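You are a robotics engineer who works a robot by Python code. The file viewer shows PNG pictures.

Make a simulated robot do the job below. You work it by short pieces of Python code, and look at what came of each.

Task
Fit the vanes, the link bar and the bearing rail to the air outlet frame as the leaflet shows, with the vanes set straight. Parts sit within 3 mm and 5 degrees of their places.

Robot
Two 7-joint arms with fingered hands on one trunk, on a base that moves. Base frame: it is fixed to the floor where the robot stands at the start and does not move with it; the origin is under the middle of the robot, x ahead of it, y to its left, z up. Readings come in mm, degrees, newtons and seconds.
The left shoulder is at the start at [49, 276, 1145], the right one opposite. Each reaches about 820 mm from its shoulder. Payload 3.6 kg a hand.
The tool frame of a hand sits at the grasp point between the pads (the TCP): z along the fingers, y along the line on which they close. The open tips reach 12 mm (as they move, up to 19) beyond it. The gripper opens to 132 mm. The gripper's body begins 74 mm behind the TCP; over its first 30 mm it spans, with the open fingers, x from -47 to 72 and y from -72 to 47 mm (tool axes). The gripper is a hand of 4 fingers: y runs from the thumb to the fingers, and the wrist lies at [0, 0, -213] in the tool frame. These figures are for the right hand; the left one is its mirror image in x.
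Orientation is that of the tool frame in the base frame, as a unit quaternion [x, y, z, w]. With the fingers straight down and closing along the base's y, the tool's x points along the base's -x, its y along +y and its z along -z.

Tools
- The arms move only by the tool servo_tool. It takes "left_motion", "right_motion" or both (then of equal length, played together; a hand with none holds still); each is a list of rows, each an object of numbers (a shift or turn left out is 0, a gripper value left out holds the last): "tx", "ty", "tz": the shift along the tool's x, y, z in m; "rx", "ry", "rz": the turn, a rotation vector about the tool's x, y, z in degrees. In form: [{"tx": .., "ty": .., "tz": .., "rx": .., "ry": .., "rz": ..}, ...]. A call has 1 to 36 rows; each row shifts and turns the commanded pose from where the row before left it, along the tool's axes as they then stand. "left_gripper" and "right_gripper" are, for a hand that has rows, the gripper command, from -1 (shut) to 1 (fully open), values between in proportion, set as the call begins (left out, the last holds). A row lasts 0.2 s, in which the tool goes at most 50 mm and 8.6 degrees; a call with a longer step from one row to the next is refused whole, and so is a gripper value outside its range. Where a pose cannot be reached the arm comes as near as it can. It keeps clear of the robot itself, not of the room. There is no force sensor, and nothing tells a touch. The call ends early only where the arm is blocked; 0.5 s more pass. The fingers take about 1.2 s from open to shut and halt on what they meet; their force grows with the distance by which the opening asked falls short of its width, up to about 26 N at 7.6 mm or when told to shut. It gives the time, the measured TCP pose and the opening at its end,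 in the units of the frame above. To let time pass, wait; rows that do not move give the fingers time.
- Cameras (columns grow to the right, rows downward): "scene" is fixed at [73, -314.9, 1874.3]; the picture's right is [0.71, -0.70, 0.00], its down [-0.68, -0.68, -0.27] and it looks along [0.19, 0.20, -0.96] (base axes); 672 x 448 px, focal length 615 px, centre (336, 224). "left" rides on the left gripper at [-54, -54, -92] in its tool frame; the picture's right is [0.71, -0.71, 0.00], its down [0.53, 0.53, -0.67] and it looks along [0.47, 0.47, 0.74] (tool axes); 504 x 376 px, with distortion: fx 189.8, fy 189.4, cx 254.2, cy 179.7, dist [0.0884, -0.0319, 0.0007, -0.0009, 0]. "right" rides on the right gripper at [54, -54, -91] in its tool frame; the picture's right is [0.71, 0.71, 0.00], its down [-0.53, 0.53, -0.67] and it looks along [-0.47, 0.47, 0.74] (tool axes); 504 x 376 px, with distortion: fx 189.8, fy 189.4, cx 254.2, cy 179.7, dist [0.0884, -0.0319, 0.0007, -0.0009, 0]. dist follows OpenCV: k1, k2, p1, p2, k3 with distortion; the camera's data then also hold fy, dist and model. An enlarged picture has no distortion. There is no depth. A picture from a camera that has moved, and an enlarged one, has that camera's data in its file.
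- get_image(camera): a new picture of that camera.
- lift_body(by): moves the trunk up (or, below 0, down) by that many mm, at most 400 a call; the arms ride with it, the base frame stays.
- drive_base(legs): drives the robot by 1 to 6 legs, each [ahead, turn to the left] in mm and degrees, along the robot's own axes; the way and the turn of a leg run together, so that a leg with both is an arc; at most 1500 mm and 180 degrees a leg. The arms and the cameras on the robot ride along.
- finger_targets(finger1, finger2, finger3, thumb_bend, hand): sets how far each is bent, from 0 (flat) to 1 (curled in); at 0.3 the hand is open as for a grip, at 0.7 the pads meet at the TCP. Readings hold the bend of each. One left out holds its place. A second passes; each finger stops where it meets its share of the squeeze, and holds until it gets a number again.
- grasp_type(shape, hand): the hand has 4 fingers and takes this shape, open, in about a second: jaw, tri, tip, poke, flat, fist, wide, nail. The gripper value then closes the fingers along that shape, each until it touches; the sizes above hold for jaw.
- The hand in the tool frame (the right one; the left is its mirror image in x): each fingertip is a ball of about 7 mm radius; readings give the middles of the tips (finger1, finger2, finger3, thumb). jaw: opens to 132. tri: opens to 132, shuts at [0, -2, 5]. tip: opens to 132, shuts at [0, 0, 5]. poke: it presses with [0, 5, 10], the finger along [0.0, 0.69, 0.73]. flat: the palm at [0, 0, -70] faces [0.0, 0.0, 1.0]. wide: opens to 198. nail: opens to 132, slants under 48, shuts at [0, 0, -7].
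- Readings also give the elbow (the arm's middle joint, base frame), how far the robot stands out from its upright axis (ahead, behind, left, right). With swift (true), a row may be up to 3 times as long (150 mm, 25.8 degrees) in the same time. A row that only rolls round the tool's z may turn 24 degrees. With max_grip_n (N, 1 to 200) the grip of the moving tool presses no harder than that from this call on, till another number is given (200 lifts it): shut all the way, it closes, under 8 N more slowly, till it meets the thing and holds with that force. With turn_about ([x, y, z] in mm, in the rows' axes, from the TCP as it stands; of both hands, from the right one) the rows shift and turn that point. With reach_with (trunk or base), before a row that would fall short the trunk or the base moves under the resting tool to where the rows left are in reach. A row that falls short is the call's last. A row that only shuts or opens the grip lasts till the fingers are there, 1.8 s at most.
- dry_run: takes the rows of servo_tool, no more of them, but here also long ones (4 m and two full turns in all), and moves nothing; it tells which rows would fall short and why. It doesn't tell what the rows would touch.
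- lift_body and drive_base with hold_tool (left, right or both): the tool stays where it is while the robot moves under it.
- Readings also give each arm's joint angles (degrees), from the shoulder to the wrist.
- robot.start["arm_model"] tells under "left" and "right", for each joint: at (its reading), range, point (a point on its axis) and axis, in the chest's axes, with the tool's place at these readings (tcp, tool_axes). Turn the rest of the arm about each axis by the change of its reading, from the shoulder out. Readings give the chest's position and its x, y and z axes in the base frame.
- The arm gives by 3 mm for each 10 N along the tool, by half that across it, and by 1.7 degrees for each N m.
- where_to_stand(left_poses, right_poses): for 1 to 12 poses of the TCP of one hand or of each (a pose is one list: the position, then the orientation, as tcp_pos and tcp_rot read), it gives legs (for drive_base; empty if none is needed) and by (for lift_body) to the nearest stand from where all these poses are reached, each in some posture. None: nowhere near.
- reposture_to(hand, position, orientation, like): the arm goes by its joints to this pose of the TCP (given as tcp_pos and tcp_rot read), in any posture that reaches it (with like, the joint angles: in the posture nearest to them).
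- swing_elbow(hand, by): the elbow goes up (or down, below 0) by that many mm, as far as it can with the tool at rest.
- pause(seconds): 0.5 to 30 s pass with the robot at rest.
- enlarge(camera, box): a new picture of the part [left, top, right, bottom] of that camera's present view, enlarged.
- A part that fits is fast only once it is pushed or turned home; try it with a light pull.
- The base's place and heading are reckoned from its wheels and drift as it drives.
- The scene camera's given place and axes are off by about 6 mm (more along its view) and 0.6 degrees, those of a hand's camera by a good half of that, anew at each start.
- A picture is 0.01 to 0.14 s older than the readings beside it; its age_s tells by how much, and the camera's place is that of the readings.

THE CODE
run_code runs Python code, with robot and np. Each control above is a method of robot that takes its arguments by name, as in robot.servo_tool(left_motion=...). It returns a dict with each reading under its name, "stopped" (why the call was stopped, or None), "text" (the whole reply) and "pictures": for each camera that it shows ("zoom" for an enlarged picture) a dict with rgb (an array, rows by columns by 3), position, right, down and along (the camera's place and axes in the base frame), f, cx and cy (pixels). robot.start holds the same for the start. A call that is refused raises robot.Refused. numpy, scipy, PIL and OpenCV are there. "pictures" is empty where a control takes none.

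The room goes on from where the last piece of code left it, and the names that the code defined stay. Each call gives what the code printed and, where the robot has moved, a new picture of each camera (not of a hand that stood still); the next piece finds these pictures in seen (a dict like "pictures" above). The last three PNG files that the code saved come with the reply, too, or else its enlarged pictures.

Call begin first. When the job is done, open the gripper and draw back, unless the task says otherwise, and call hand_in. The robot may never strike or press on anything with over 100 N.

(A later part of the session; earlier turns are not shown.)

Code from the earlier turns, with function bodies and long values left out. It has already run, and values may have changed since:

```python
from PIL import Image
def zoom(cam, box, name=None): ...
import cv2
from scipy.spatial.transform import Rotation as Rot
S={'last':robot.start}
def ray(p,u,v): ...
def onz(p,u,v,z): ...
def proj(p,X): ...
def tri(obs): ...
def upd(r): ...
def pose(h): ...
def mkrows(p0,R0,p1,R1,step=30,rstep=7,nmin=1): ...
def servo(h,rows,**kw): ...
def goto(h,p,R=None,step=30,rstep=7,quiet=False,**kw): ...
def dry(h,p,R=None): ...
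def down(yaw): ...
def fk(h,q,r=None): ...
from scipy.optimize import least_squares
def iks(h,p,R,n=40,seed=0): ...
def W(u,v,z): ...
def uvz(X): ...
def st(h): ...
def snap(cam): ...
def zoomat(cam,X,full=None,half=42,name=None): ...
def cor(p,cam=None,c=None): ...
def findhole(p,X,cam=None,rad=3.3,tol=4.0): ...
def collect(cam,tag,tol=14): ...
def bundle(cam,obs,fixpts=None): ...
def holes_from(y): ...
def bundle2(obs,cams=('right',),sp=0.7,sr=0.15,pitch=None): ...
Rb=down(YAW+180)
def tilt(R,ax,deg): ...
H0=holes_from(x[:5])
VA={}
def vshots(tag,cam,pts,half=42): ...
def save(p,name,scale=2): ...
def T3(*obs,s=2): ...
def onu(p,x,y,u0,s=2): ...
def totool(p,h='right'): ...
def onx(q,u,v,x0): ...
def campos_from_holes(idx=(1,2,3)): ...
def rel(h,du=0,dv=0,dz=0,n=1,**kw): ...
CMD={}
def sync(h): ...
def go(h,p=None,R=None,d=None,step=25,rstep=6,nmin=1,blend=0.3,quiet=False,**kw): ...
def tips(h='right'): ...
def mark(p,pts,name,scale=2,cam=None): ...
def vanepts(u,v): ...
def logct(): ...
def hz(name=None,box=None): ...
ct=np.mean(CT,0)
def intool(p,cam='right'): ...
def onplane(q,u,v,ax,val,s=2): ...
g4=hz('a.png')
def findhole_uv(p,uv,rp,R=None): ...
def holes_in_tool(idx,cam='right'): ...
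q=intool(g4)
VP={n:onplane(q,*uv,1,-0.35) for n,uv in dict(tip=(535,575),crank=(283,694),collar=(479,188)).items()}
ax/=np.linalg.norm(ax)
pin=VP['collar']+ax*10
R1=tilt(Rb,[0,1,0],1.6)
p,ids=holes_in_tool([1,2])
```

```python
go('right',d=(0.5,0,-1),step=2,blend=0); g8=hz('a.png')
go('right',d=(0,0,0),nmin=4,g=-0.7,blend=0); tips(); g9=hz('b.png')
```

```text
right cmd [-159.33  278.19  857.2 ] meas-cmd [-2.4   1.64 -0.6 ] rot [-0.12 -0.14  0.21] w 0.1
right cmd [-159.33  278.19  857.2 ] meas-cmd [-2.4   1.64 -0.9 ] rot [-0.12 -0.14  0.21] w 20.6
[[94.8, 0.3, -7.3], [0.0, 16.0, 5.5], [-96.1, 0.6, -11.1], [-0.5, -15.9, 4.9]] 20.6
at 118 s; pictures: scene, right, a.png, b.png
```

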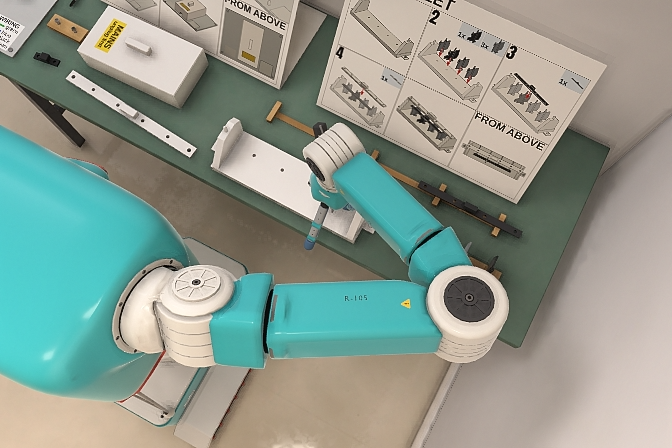

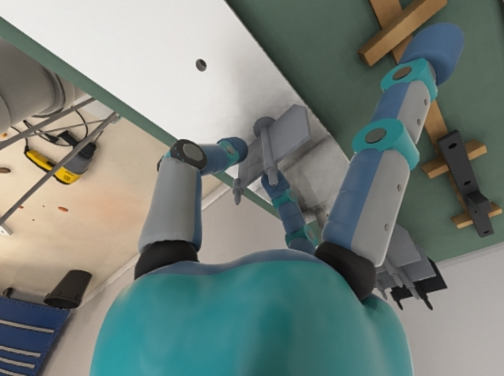

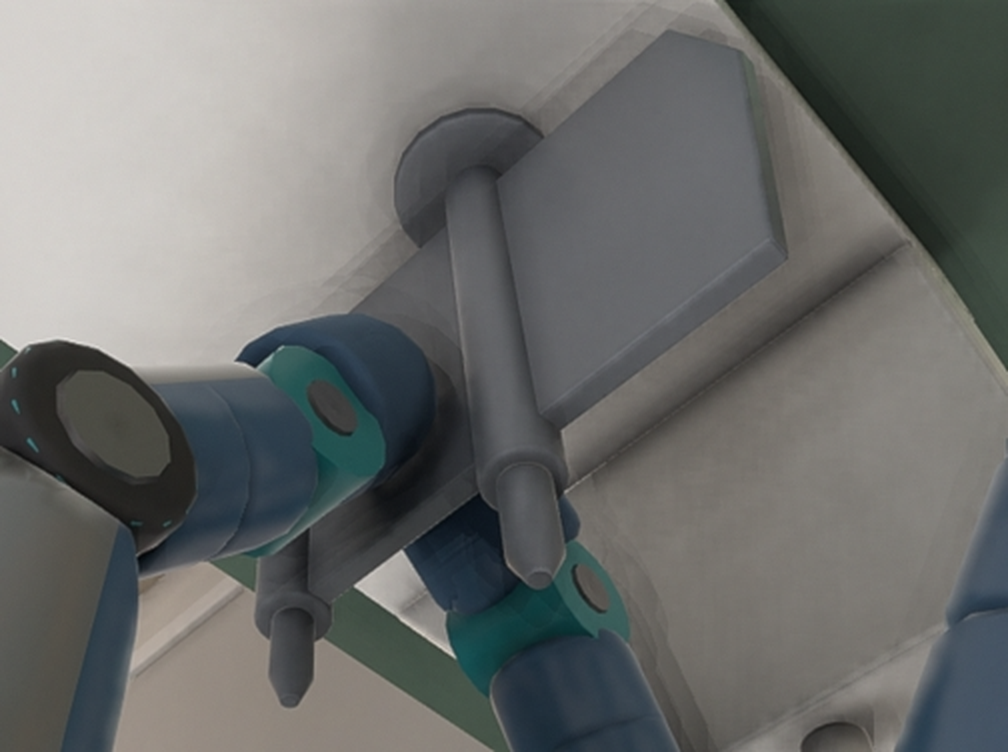

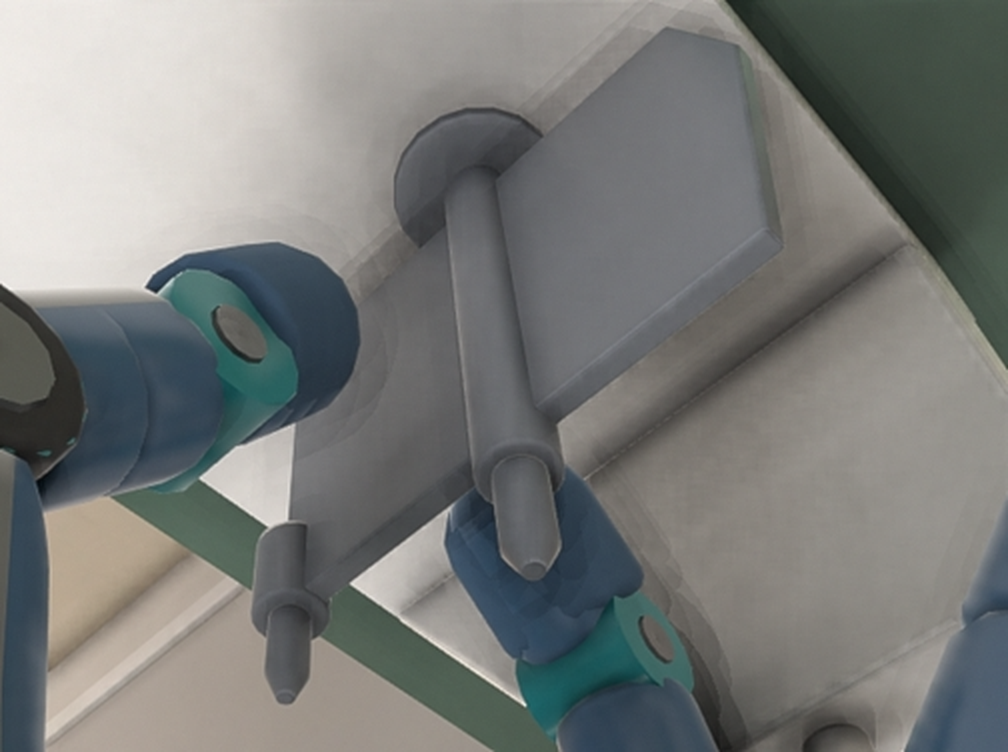

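```python
go('right',d=(0.5,0,45),step=10,blend=0)
go('right',d=(0,0,15),R=Rb)
vshots('h','right',{1:W(-159.7,285,855)},half=50); mark(VA['h1'],vanepts(-159.7,292.9),'a.png')
go('right',W(-165,278,950),Rb)
go('right',W(-349.2,277.7,950),Rb)
go('right',W(-349.2,277.7,900),Rb);logct()
vshots('i','right',{1:W(-349.3,285,855)},half=55); mark(VA['i1'],vanepts(-349.3,292.2),'b.png')
```

```text
right cmd [-158.83  278.19  902.2 ] meas-cmd [-1.42  0.52  0.  ] rot [-0.12 -0.14  0.21] w 20.7
right cmd [-158.83  278.19  917.2 ] meas-cmd [-0.45  2.17  0.8 ] rot [-0.1  -0.13  0.21] w 20.7
right cmd [-165.  278.  950.] meas-cmd [0.   0.53 0.2 ] rot [-0.1  -0.13  0.21] w 20.7
right cmd [-349.2  277.7  950. ] meas-cmd [-1.44  0.16 -0.3 ] rot [ 0.    0.   -0.26] w 20.7
right cmd [-349.2  277.7  900. ] meas-cmd [-0.72 -1.19  1.2 ] rot [ 0.    0.   -0.26] w 20.7
at 123 s; pictures: scene, right, a.png, b.png
```

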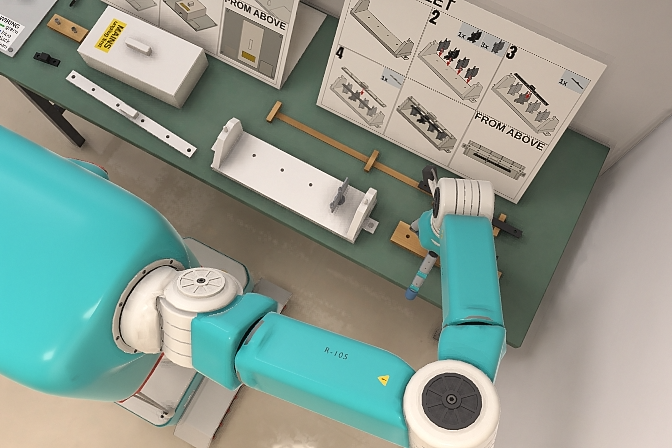

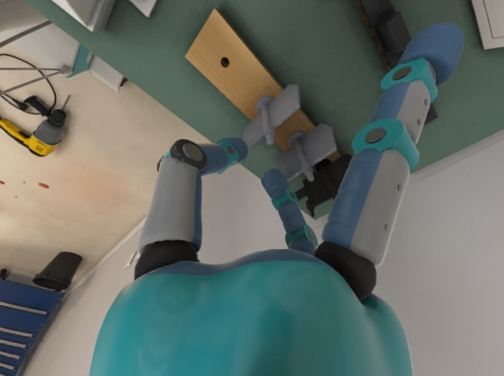

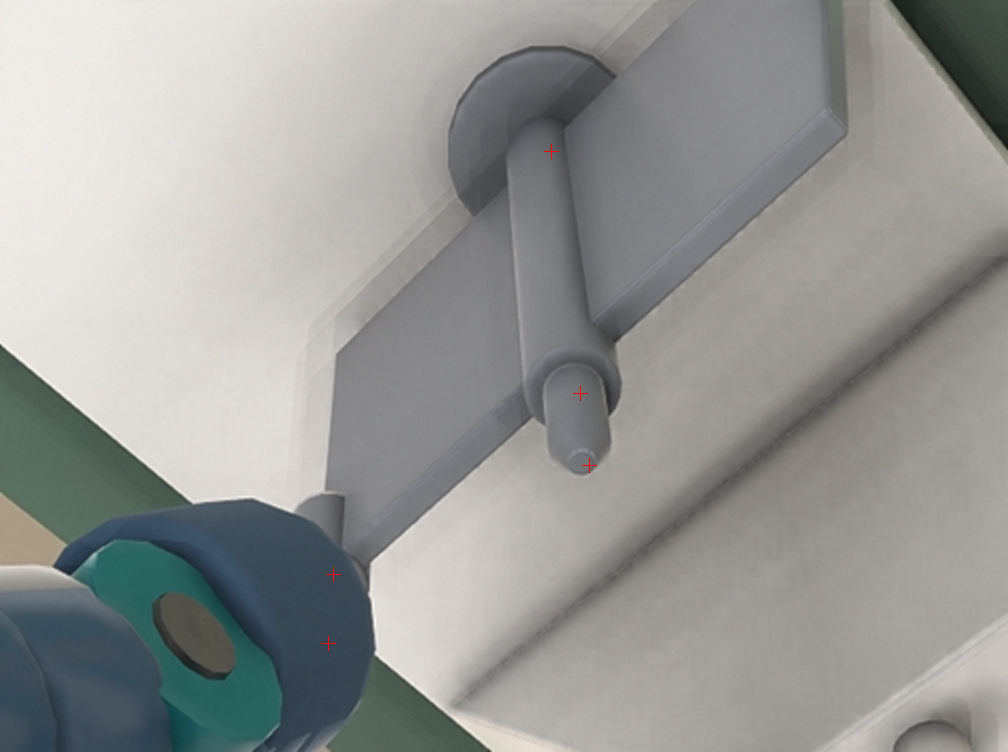

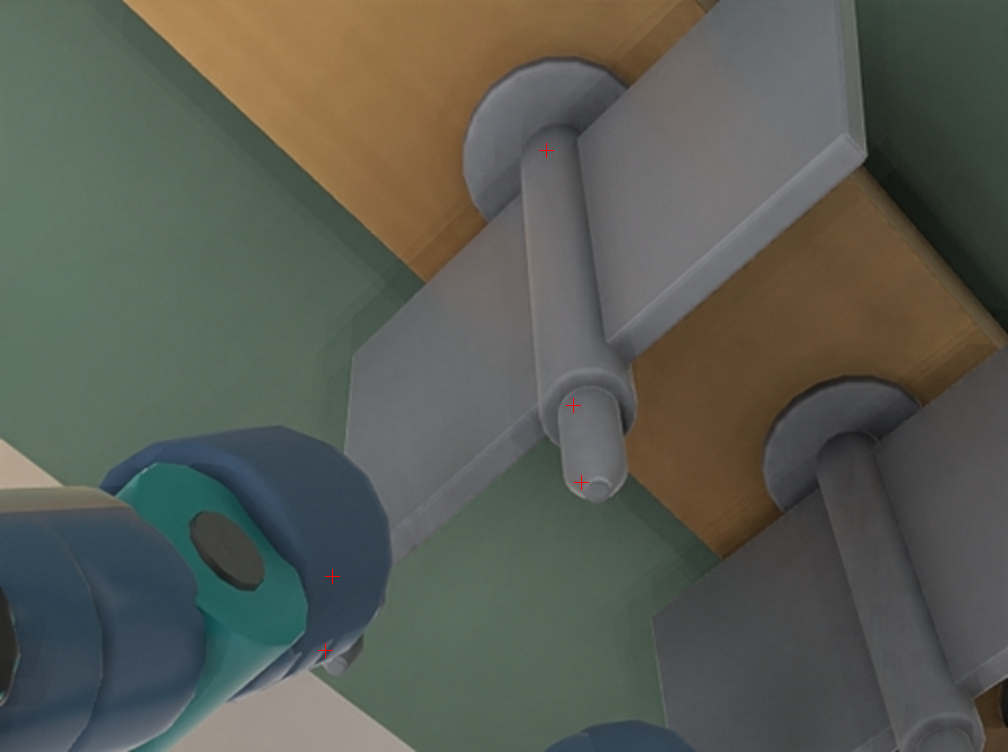

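```python
def center_on_vane(p,uv,z=900.4):
    t=onplane(intool(p),*uv,2,z-882.7); print('tip in tool',t)
    e=t-np.array([14.5,-0.35,t[2]]); return uvz(Rb.apply(e))
e=center_on_vane(VA['i1'],(597,488)); print(e)
go('right',d=(e[0],e[1],-20),step=10,blend=0.15)
go('right',d=(0,0,859-CMD['right'][0][2]),step=8,blend=0.15); logct()
g0=hz('a.png'); tips()
```

```text
tip in tool [15.18  0.58 17.7 ]
[-0.93  0.68  0.  ]
right cmd [-350.35  278.03  880.36] meas-cmd [-0.17 -0.23 -0.86] rot [ 0.   0.  -0.3] w 20.7
right cmd [-350.37  277.99  859.  ] meas-cmd [ 0.07  0.49 -0.1 ] rot [ 0.    0.   -0.14] w 20.7
[[94.8, 0.3, -7.3], [-0.2, 17.0, 4.0], [-95.9, -0.9, -9.2], [-0.5, -15.9, 4.9]] 20.7
at 125 s; pictures: scene, right, a.png
```

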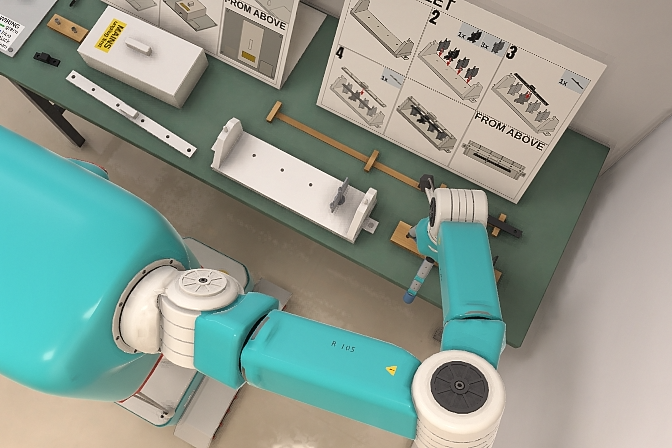

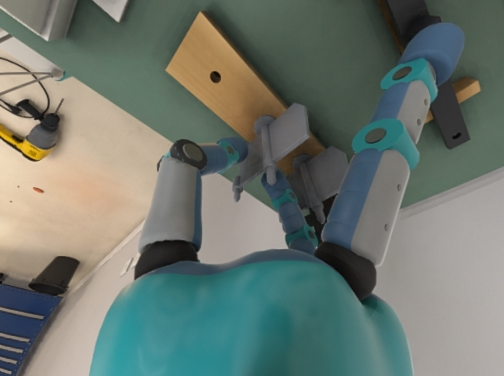

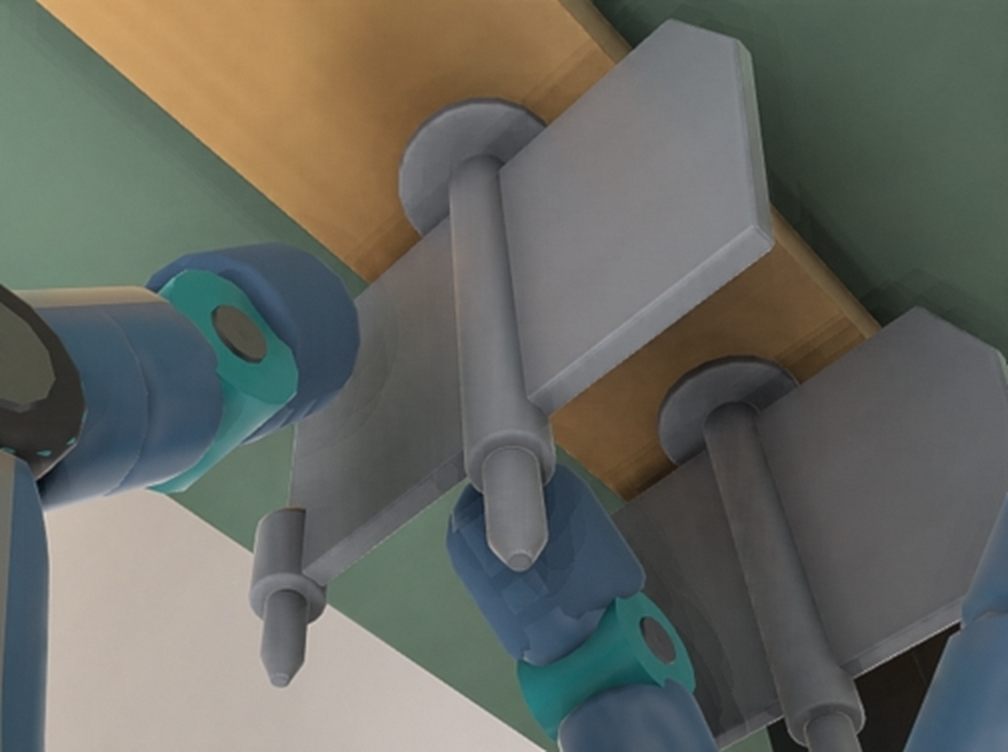

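```python
go('right',d=(0.6,0,-0.3),blend=0)
go('right',d=(0,0,0),nmin=4,g=-1,max_grip_n=16,blend=0); tips()
g1=hz()
go('right',d=(0,0,9),step=3,blend=0)
go('right',d=(0,0,21),step=7,blend=0); g3=hz('a.png'); logct()
def carry(i,zh=889):
    u0,v0,_=uvz(CMD['right'][0]); hu,hv,_=uvz(H0[i])
    go('right',W(u0,v0,965),Rb,quiet=True)
    go('right',W(hu-0.2,hv-14.2,965),Rb)
    go('right',W(hu-0.2,hv-14.2,915),Rb,quiet=True)
    go('right',W(hu-0.2,hv-14.2,zh),Rb,step=10); logct(); tips()
```

```text
right cmd [-349.76  278.07  858.69] meas-cmd [-0.39  0.26  0.21] rot [ 0.    0.   -0.12] w 20.7
right cmd [-349.76  278.07  858.69] meas-cmd [0.08 0.08 0.11] rot [ 0.    0.   -0.12] w 0.6
[[81.4, -0.8, 1.4], [0.3, 5.6, 4.7], [-85.1, 0.1, 0.5], [0.0, -5.7, 3.8]] 0.6
right cmd [-349.76  278.07  867.69] meas-cmd [-0.64 -0.65  0.71] rot [ 0.02 -0.11 -0.12] w 0.6
right cmd [-349.76  278.07  888.69] meas-cmd [-1.04  0.69  0.51] rot [ 0.    0.   -0.12] w 0.6
at 130 s; pictures: scene, right, a.png
```

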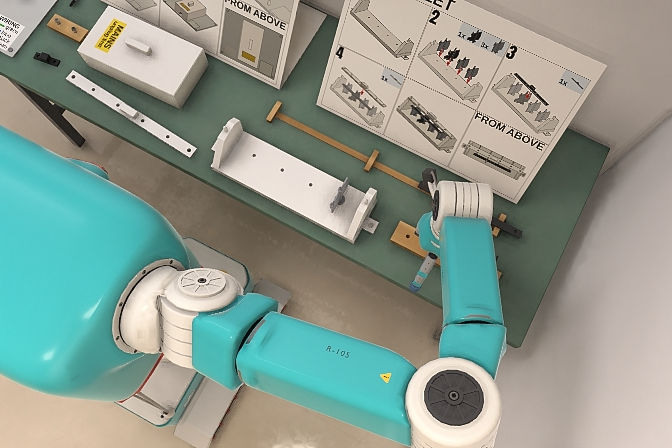

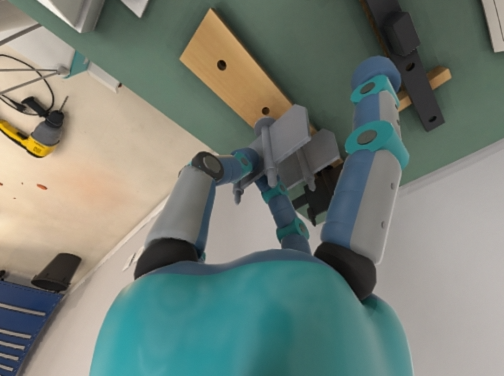

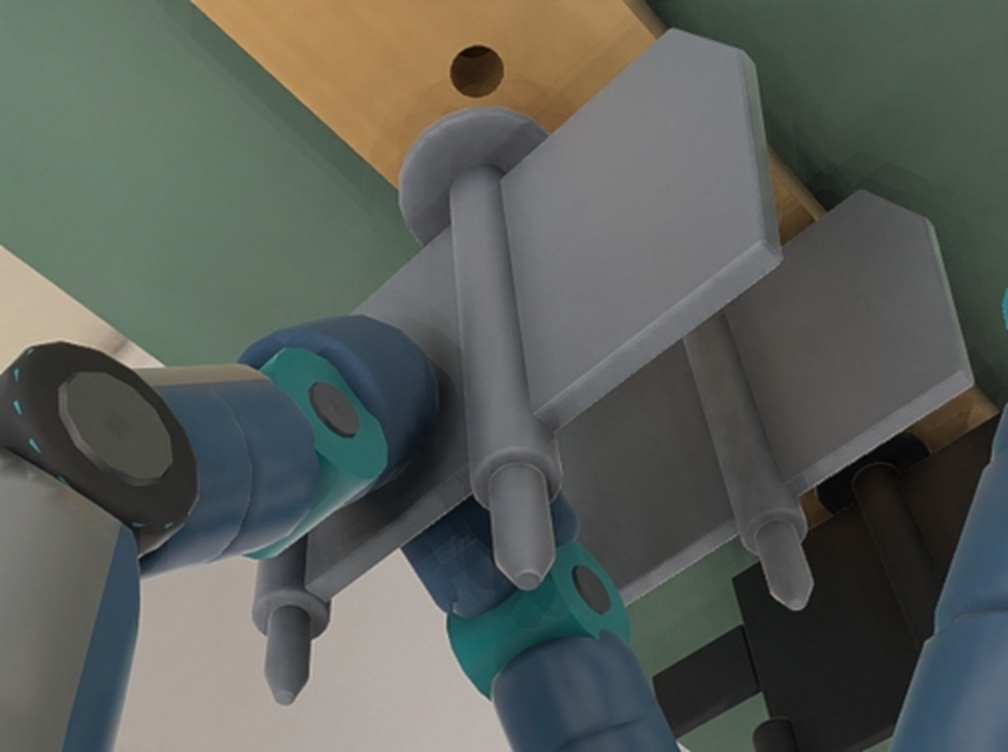

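```python
carry(2); g4=hz('a.png')
p,ids=holes_in_tool([1,2]);print(uvz(p),ids,uvz(CMD['right'][0]))
```

```text
right cmd [-99.86 278.56 965.  ] meas-cmd [ 0.93  0.38 -0.3 ] rot [0.   0.   0.32] w 0.6
right cmd [-99.86 278.56 889.  ] meas-cmd [-0.84  0.37  1.4 ] rot [-0.11 -0.02 -0.26] w 0.6
[[76.3, -0.2, 3.7], [0.3, 5.6, 4.7], [-75.5, 0.5, 4.0], [0.0, -5.7, 3.8]] 0.6
[-100.35  278.96  889.18] [1, 2] [-100.11  278.67  889.42]
at 135 s; pictures: scene, right, a.png
```

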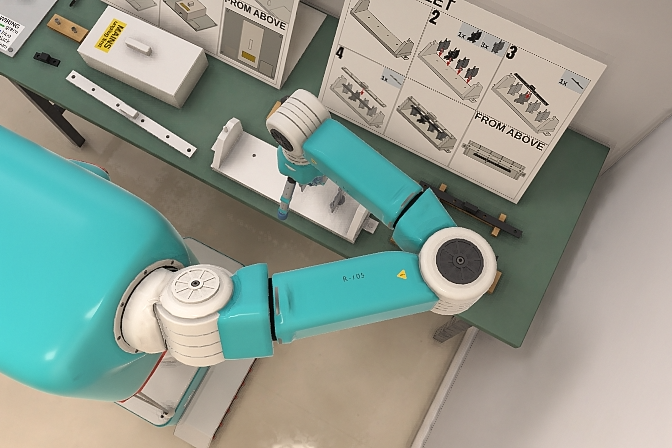

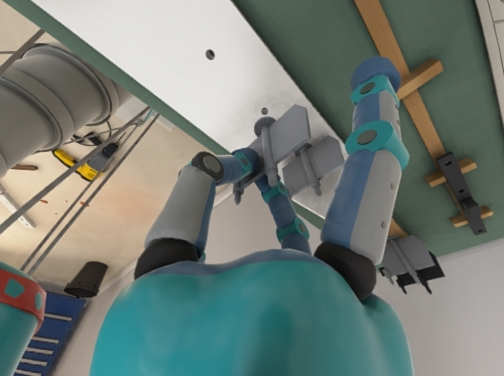

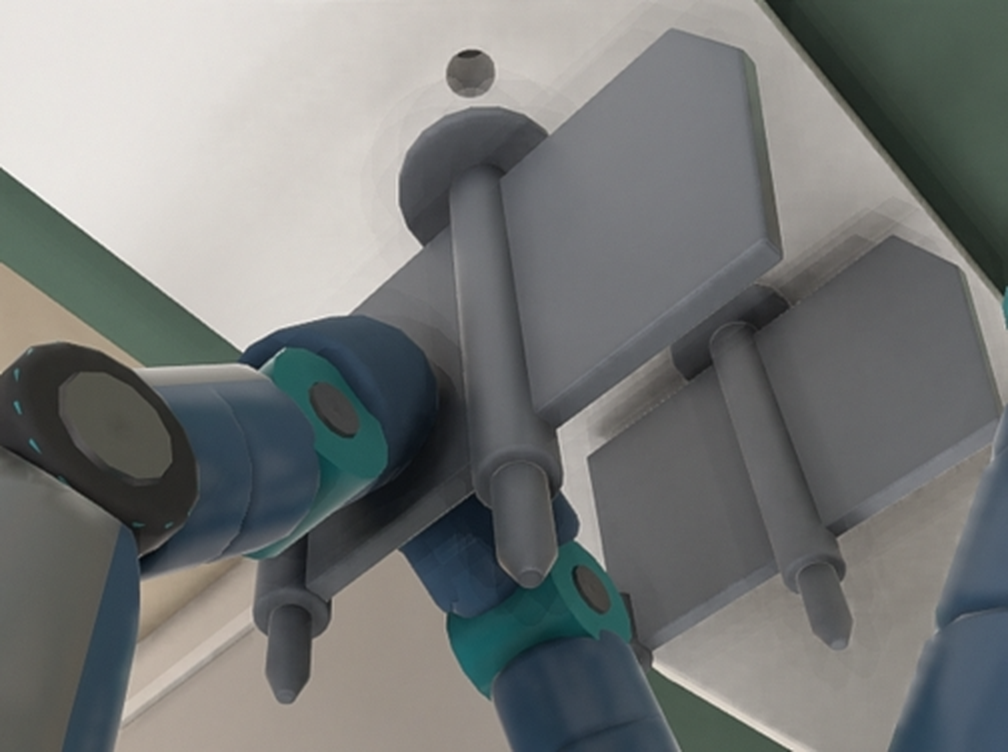

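```python
def plan_insert(img,tip,collar,hole,ztcp,y0=-0.1):
    q=intool(img);T=onplane(q,*tip,1,y0);C=onplane(q,*collar,1,y0);Hh=onplane(q,*hole,2,ztcp-815.1)
    ax=(C-T)/np.linalg.norm(C-T);th=-np.degrees(np.arctan2(ax[0],ax[2]))
    print('T',T,'C',C,'len',np.linalg.norm(C-T),'hole',Hh,'tilt',th)
    Ry=Rot.from_euler('y',th,degrees=True);pin=Ry.apply(C+ax*8);C2=Ry.apply(C)
    e=Hh-pin;Rc=CMD['right'][1];d=uvz(Rc.apply(e));dz=-(Hh[2]-C2[2]-1.0)
    print('shift',d[:2],'drop',dz); return Rc*Ry,d[:2],dz
def insert(Rn,dd,dz):
    go('right',R=Rn,d=(dd[0],dd[1],-3),blend=0)
    go('right',d=(0,0,dz+3+11),step=5,blend=0); hz()
    go('right',d=(0,0,-6),step=2,blend=0); hz('a.png')
    go('right',d=(0,0,-5),step=2,blend=0); hz('b.png'); logct()
Rn,dd,dz=plan_insert(g4,(530,577),(479,185),(471,73),p[2])
insert(Rn,dd,dz)
```

```text
T [ 14.26  -0.1  -25.72] C [12.83 -0.1  43.09] len 68.81857941124666 hole [13.7  -0.67 74.08] tilt 1.1874306364790512
shift [ 0.57 -0.01] drop -30.268149363742687
right cmd [-99.55 278.66 886.42] meas-cmd [-1.21 -0.58 -0.42] rot [ 0.05  0.07 -0.18] w 0.6
right cmd [-99.55 278.66 870.15] meas-cmd [-1.41 -0.96 -0.15] rot [ 0.05  0.07 -0.3 ] w 0.6
right cmd [-99.55 278.66 864.15] meas-cmd [-0.98 -0.31 -1.85] rot [ 0.05  0.07 -0.3 ] w 0.6
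right cmd [-99.55 278.66 859.15] meas-cmd [-0.54 -0.38 -1.65] rot [ 0.05  0.07 -0.3 ] w 0.6
at 139 s; pictures: scene, right, a.png, b.png
```

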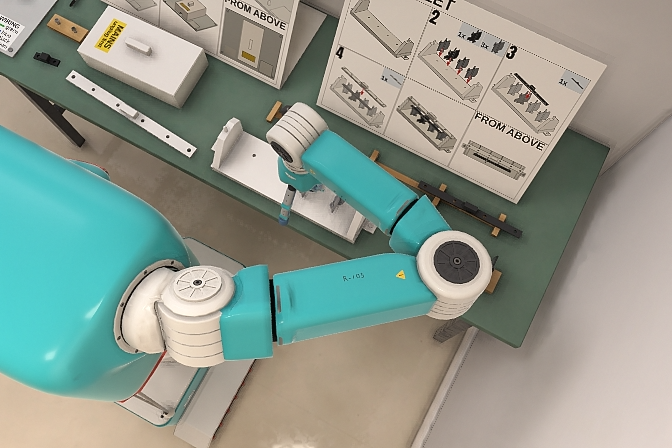

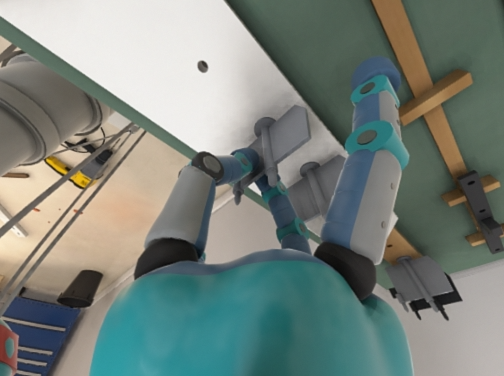

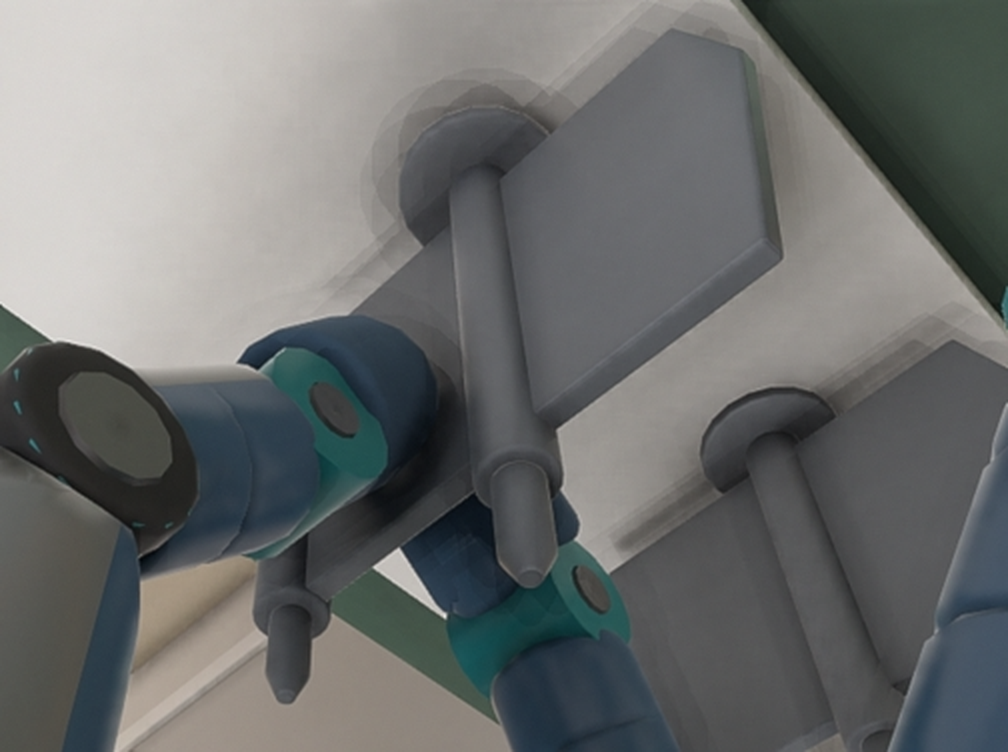

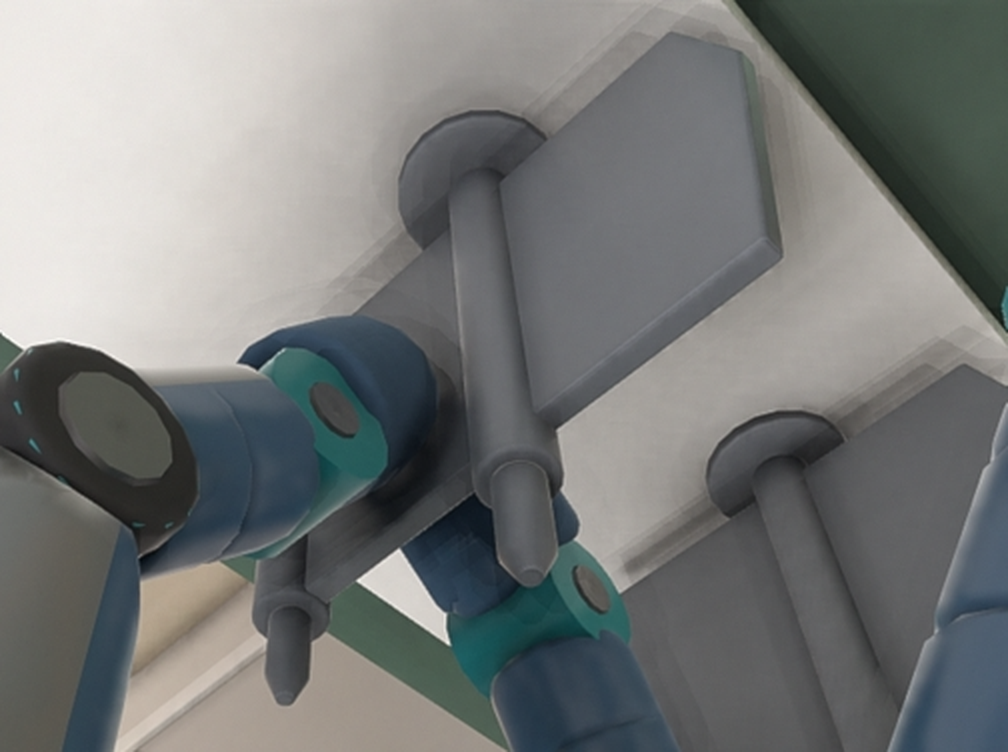

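```python
def release():
    go('right',d=(0,0,0.5),blend=0,quiet=True)
    go('right',d=(0,0,0),nmin=4,g=-0.7,blend=0); tips(); hz('a.png')
    go('right',d=(0,0,45),step=10,blend=0)
    go('right',d=(0,0,950-CMD['right'][0][2]),R=Rb)
release()
go('right',W(-399.9,278,950),Rb); st('right')
go('right',W(-399.9,278,900),Rb);logct(); st('right')
vshots('i','right',{1:W(-399.8,285,855)},half=55); save(VA['i1'],'b.png')
```

```text
right cmd [-99.55 278.66 859.65] meas-cmd [-0.99  0.42 -3.05] rot [ 0.05  0.07 -0.3 ] w 18.8
[[94.9, 0.2, -7.5], [-0.1, 15.7, 5.1], [-94.4, 0.3, -7.5], [-0.5, -17.7, 6.2]] 18.8
right cmd [-99.55 278.66 904.65] meas-cmd [ 0.39  1.04 -2.35] rot [ 0.05  0.07 -0.3 ] w 18.8
right cmd [-99.55 278.66 950.  ] meas-cmd [ 0.48  0.03 -0.8 ] rot [-0.23 -0.03 -0.15] w 18.8
right cmd [-399.9  278.   950. ] meas-cmd [ 0.51 -1.19 -1.  ] rot [-0.13  0.1  -0.15] w 18.8
right uvz [-399.39  276.81  949.  ] q [48.2, 114.4, -58.4, 109.5, -71.8, 73.0, -78.5] elbow uvz [-426.3    -3.76 1235.8 ] chest z 1119.3
right cmd [-399.9  278.   900. ] meas-cmd [0.89 1.01 0.  ] rot [-0.24  0.08 -0.26] w 18.8
right uvz [-399.01  279.01  900.  ] q [44.3, 110.9, -61.2, 109.6, -76.0, 66.5, -76.9] elbow uvz [-429.99    9.23 1223.5 ] chest z 1119.3
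at 147 s; pictures: scene, right, a.png, b.png
```

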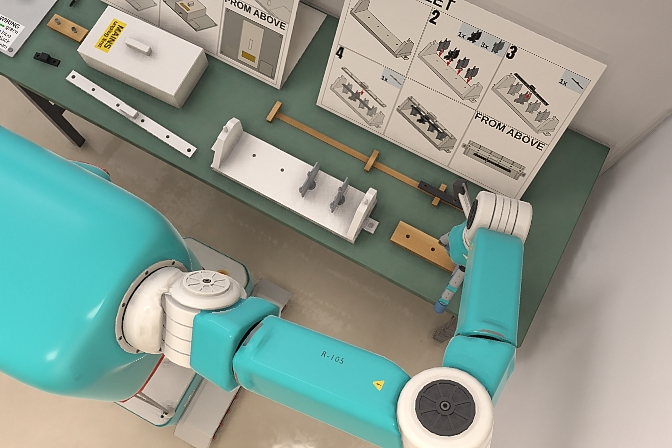

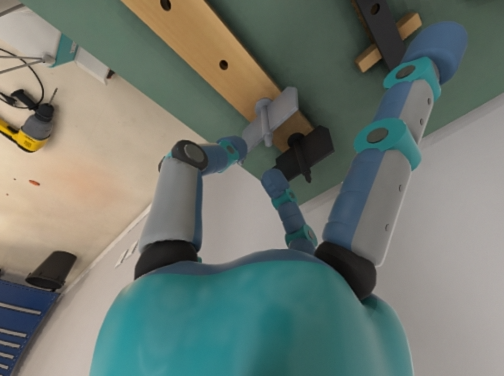

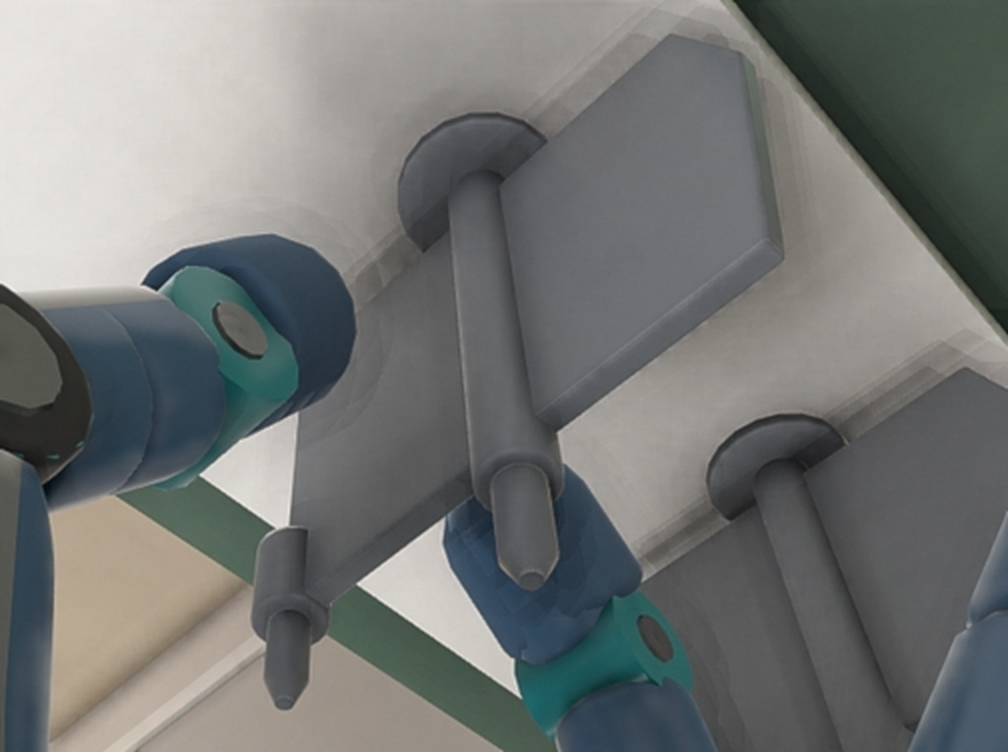

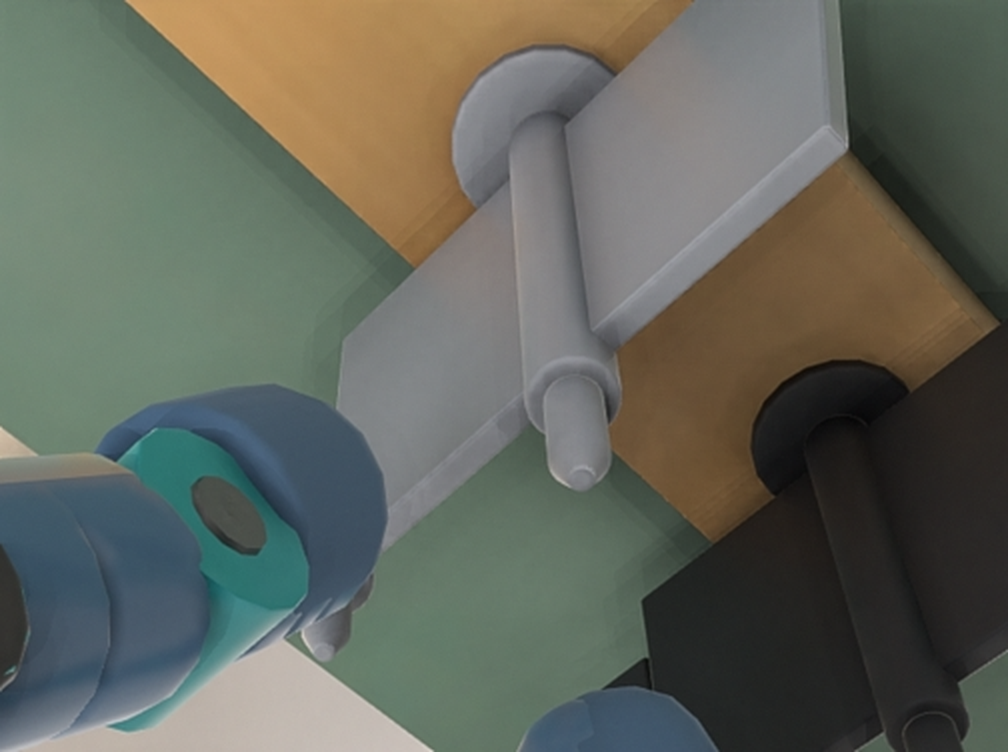

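```python
e=center_on_vane(VA['i1'],(582,479),899.8); print(e)
go('right',d=(e[0],e[1],-20),step=10,blend=0.15)
go('right',d=(0,0,858.7-CMD['right'][0][2]),step=8,blend=0.15); logct()
g0=hz('a.png'); tips()
```

```text
tip in tool [13.26  0.86 17.1 ]
[-1.21 -1.24  0.  ]
right cmd [-400.85  277.06  880.  ] meas-cmd [-0.2   1.44 -0.1 ] rot [ 0.45 -0.2  -0.18] w 18.8
right cmd [-400.88  277.28  858.7 ] meas-cmd [-0.29  0.25 -1.1 ] rot [ 0.38 -0.17 -0.27] w 18.8
[[94.9, 0.2, -7.5], [-0.1, 15.7, 5.1], [-94.4, 0.3, -7.5], [-0.5, -17.7, 6.2]] 18.8
at 149 s; pictures: scene, right, a.png
```

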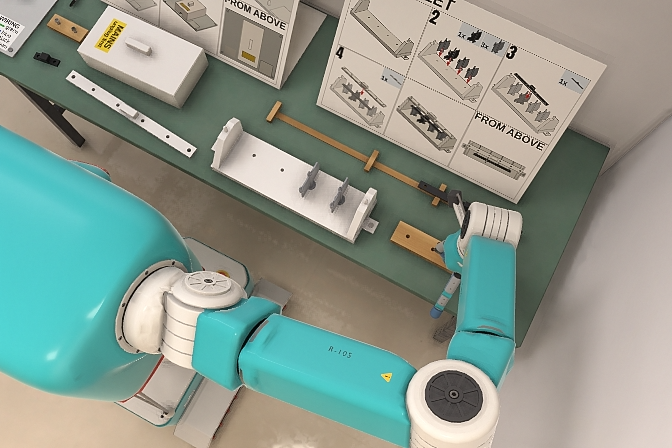

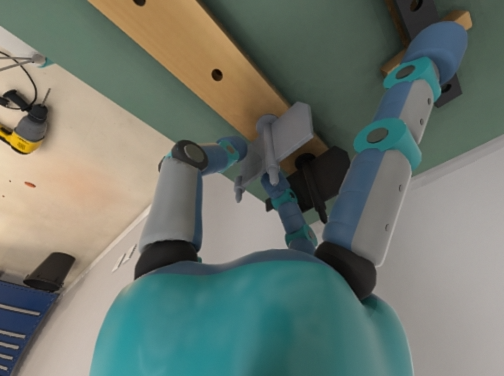

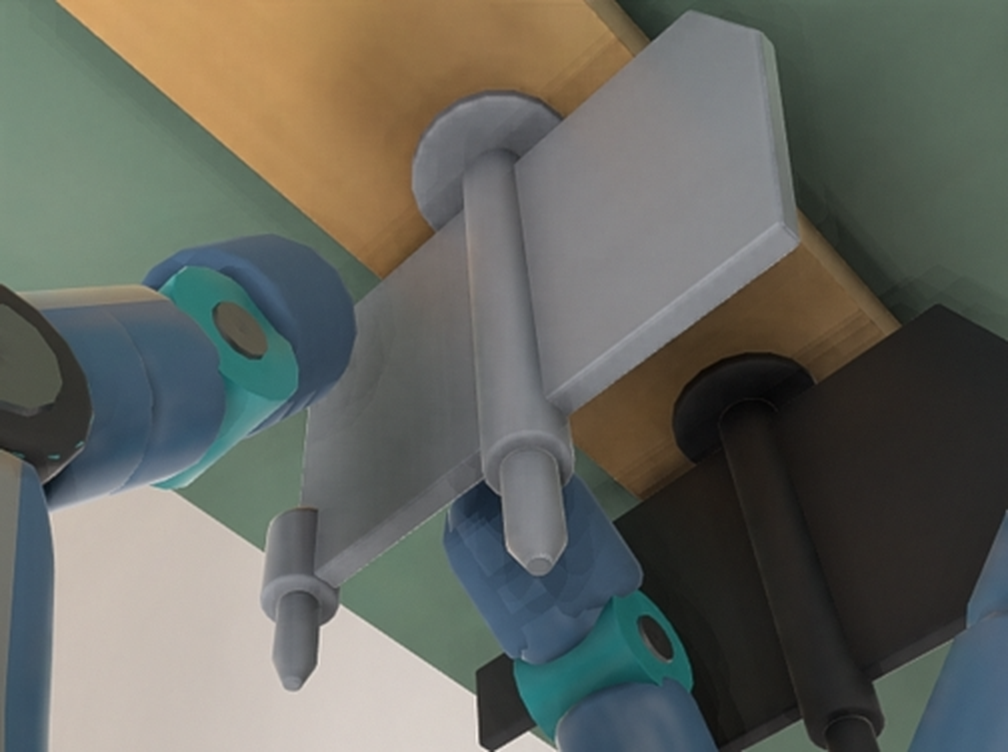

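```python
e=center_on_vane(g0,(539,565),858.0); e2=onplane(intool(g0),493,170,2,858-816.3);print(e,e2)
go('right',d=(0.5,1.2,0),blend=0)
def grabvane():
    go('right',d=(0,0,0),nmin=4,g=-1,max_grip_n=16,blend=0); tips()
    go('right',d=(0,0,9),step=3,blend=0)
    go('right',d=(0,0,21),step=7,blend=0); g3=hz('a.png'); logct(); return g3
g3=grabvane()
```

```text
tip in tool [ 15.05   0.19 -24.7 ]
[-0.54  0.55  0.  ] [15.71 -0.9  41.7 ]
right cmd [-400.42  278.51  858.54] meas-cmd [-0.38 -0.15 -0.94] rot [ 0.23 -0.27 -0.  ] w 18.8
right cmd [-400.42  278.51  858.54] meas-cmd [-0.35 -0.24 -0.84] rot [ 0.23 -0.27 -0.  ] w 0.1
[[81.2, 0.4, 1.7], [-0.1, 7.3, 5.3], [-78.0, 0.2, 3.3], [-0.6, -4.0, 5.9]] 0.1
right cmd [-400.42  278.51  867.54] meas-cmd [-0.   -0.35 -0.14] rot [ 0.23 -0.27 -0.  ] w 0.1
right cmd [-400.42  278.51  888.54] meas-cmd [1.94 0.13 0.16] rot [ 0.23 -0.27 -0.  ] w 0.1
at 154 s; pictures: scene, right, a.png
```

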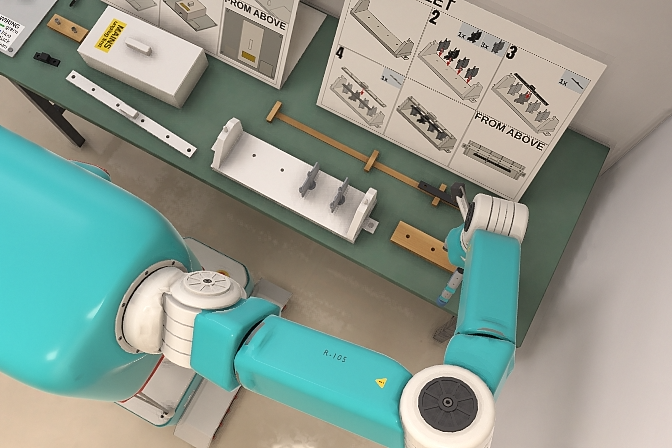

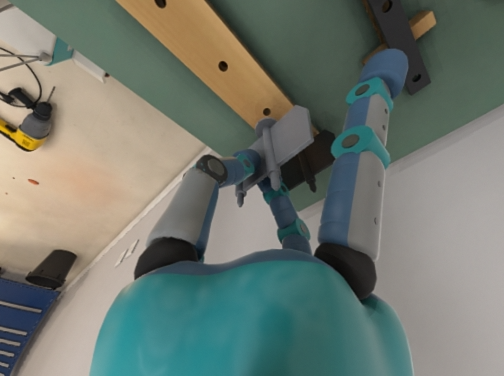

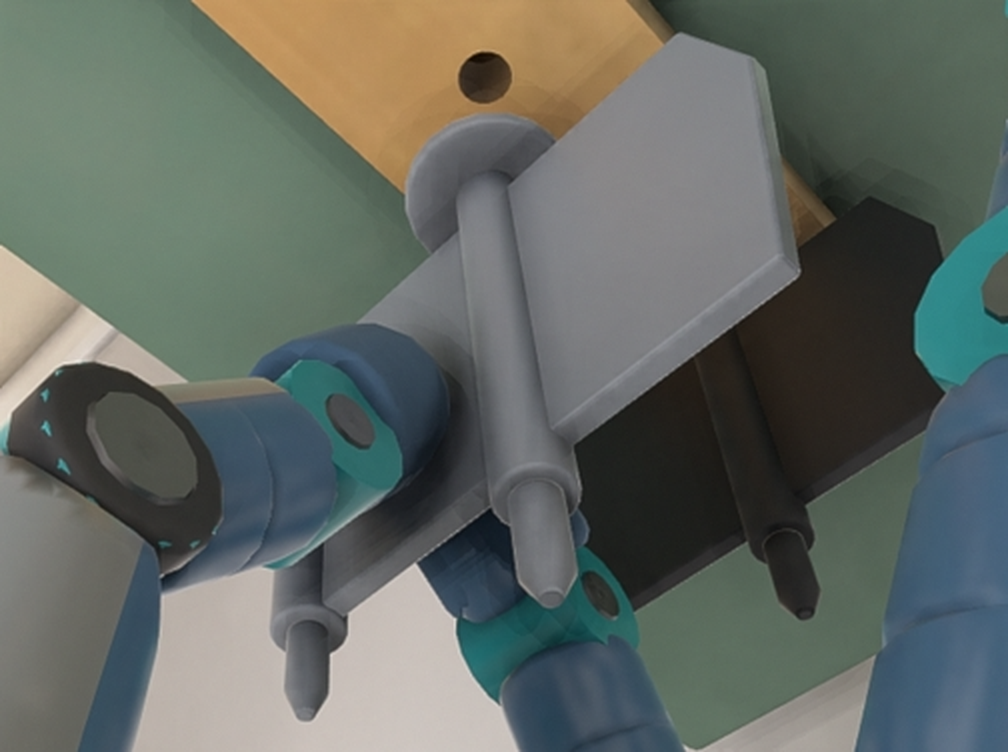

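```python
carry(0,zh=892); g4=hz('a.png'); st('right')
p,ids=holes_in_tool([0,1]);print(uvz(p),ids,uvz(CMD['right'][0]))
```

```text
right cmd [ 20.14 278.31 965.  ] meas-cmd [0.84 0.48 0.  ] rot [-0.1  -0.13  0.21] w 0.1
right cmd [ 20.14 278.31 892.  ] meas-cmd [-0.4   0.42  0.8 ] rot [-0.1  -0.13 -0.26] w 0.1
[[82.2, -0.5, 1.3], [-0.1, 7.3, 5.3], [-74.7, -0.1, 3.3], [0.5, -4.4, 4.9]] 0.1
right uvz [ 19.74 278.73 892.8 ] q [74.6, 46.9, -67.5, 126.2, -95.9, 92.7, 4.9] elbow uvz [-272.82  273.23 1100.2 ] chest z 1116.1
[ 20.26 278.64 892.24] [0] [ 20.02 278.43 892.24]
at 161 s; pictures: scene, right, a.png
```

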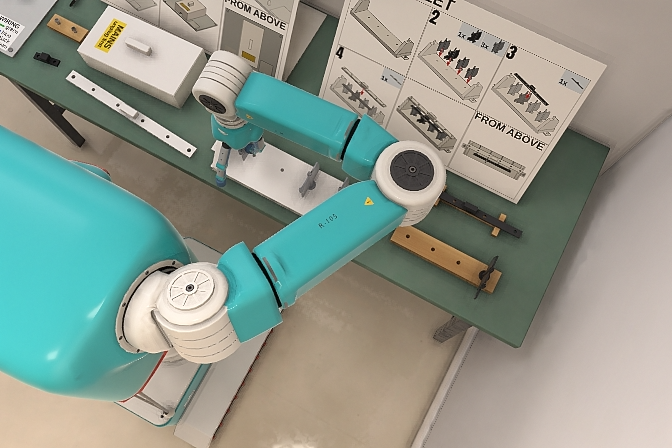

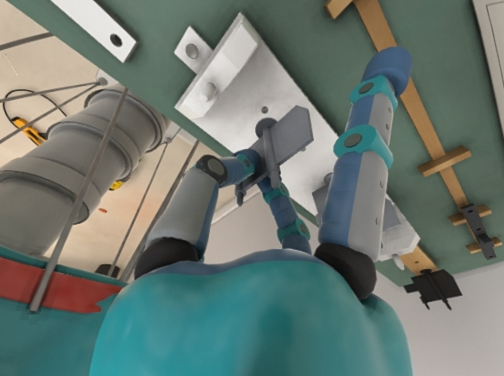

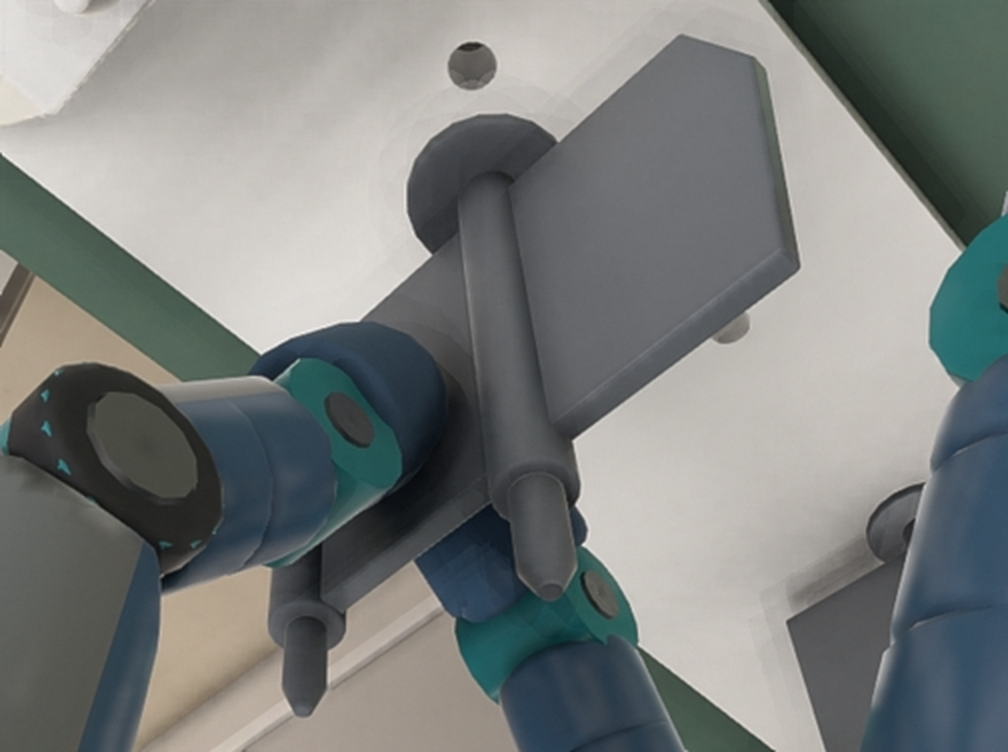

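```python
def plan_insert(img,tip,collar,hole,ztcp,L=68.8):
    ft=S['last']['right_fingertips'];y0=(ft[1][1]+ft[3][1])/2
    q=intool(img);Hh=onplane(q,*hole,2,ztcp-815.1)
    def pts(x): return onplane(q,*tip,1,x[0]),onplane(q,*collar,1,x[1])
    def f(x):
        T,C=pts(x);s=(5-T[2])/(C[2]-T[2]); return [(np.linalg.norm(C-T)-L)/0.7,(T[1]+s*(C[1]-T[1])-y0)/0.3,(x[0]-x[1])/3]
    T,C=pts(least_squares(f,[y0,y0]).x)
    ax=(C-T)/np.linalg.norm(C-T);Ry=Rot.from_rotvec(np.cross(ax,[0,0,1]))
    print('T',T,'C',C,'len',np.linalg.norm(C-T),'hole',Hh,'tilt',np.degrees(Ry.as_rotvec()))
    pin=Ry.apply(C+ax*8);C2=Ry.apply(C)
    e=Hh-pin;Rc=CMD['right'][1];d=uvz(Rc.apply(e));dz=-(Hh[2]-C2[2]-1.0)
    print('shift',d[:2],'drop',dz); return Rc*Ry,d[:2],dz
Rn,dd,dz=plan_insert(g4,(551,592),(488,193),(472,66),892.4)
insert(Rn,dd,dz)
```

```text
T [ 14.79   1.73 -26.47] C [13.13  1.11 42.32] len 68.81772152853277 hole [13.67 -0.25 77.3 ] tilt [-0.51  1.38  0.  ]
shift [ 1.72 -0.47] drop -34.31957033310187
right cmd [ 21.74 277.97 889.24] meas-cmd [ 0.42 -0.7  -1.24] rot [ 0.2   0.14 -0.07] w 0.1
right cmd [ 21.74 277.97 868.92] meas-cmd [-0.21 -1.73  0.08] rot [ 0.07  0.24 -0.18] w 0.1
right cmd [ 21.74 277.97 862.92] meas-cmd [-1.3  -0.18 -2.32] rot [ 0.2   0.15 -0.18] w 0.1
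right cmd [ 21.74 277.97 857.92] meas-cmd [-1.62 -1.21 -1.82] rot [ 0.07  0.24 -0.07] w 0.1
at 164 s; pictures: scene, right, a.png, b.png
```

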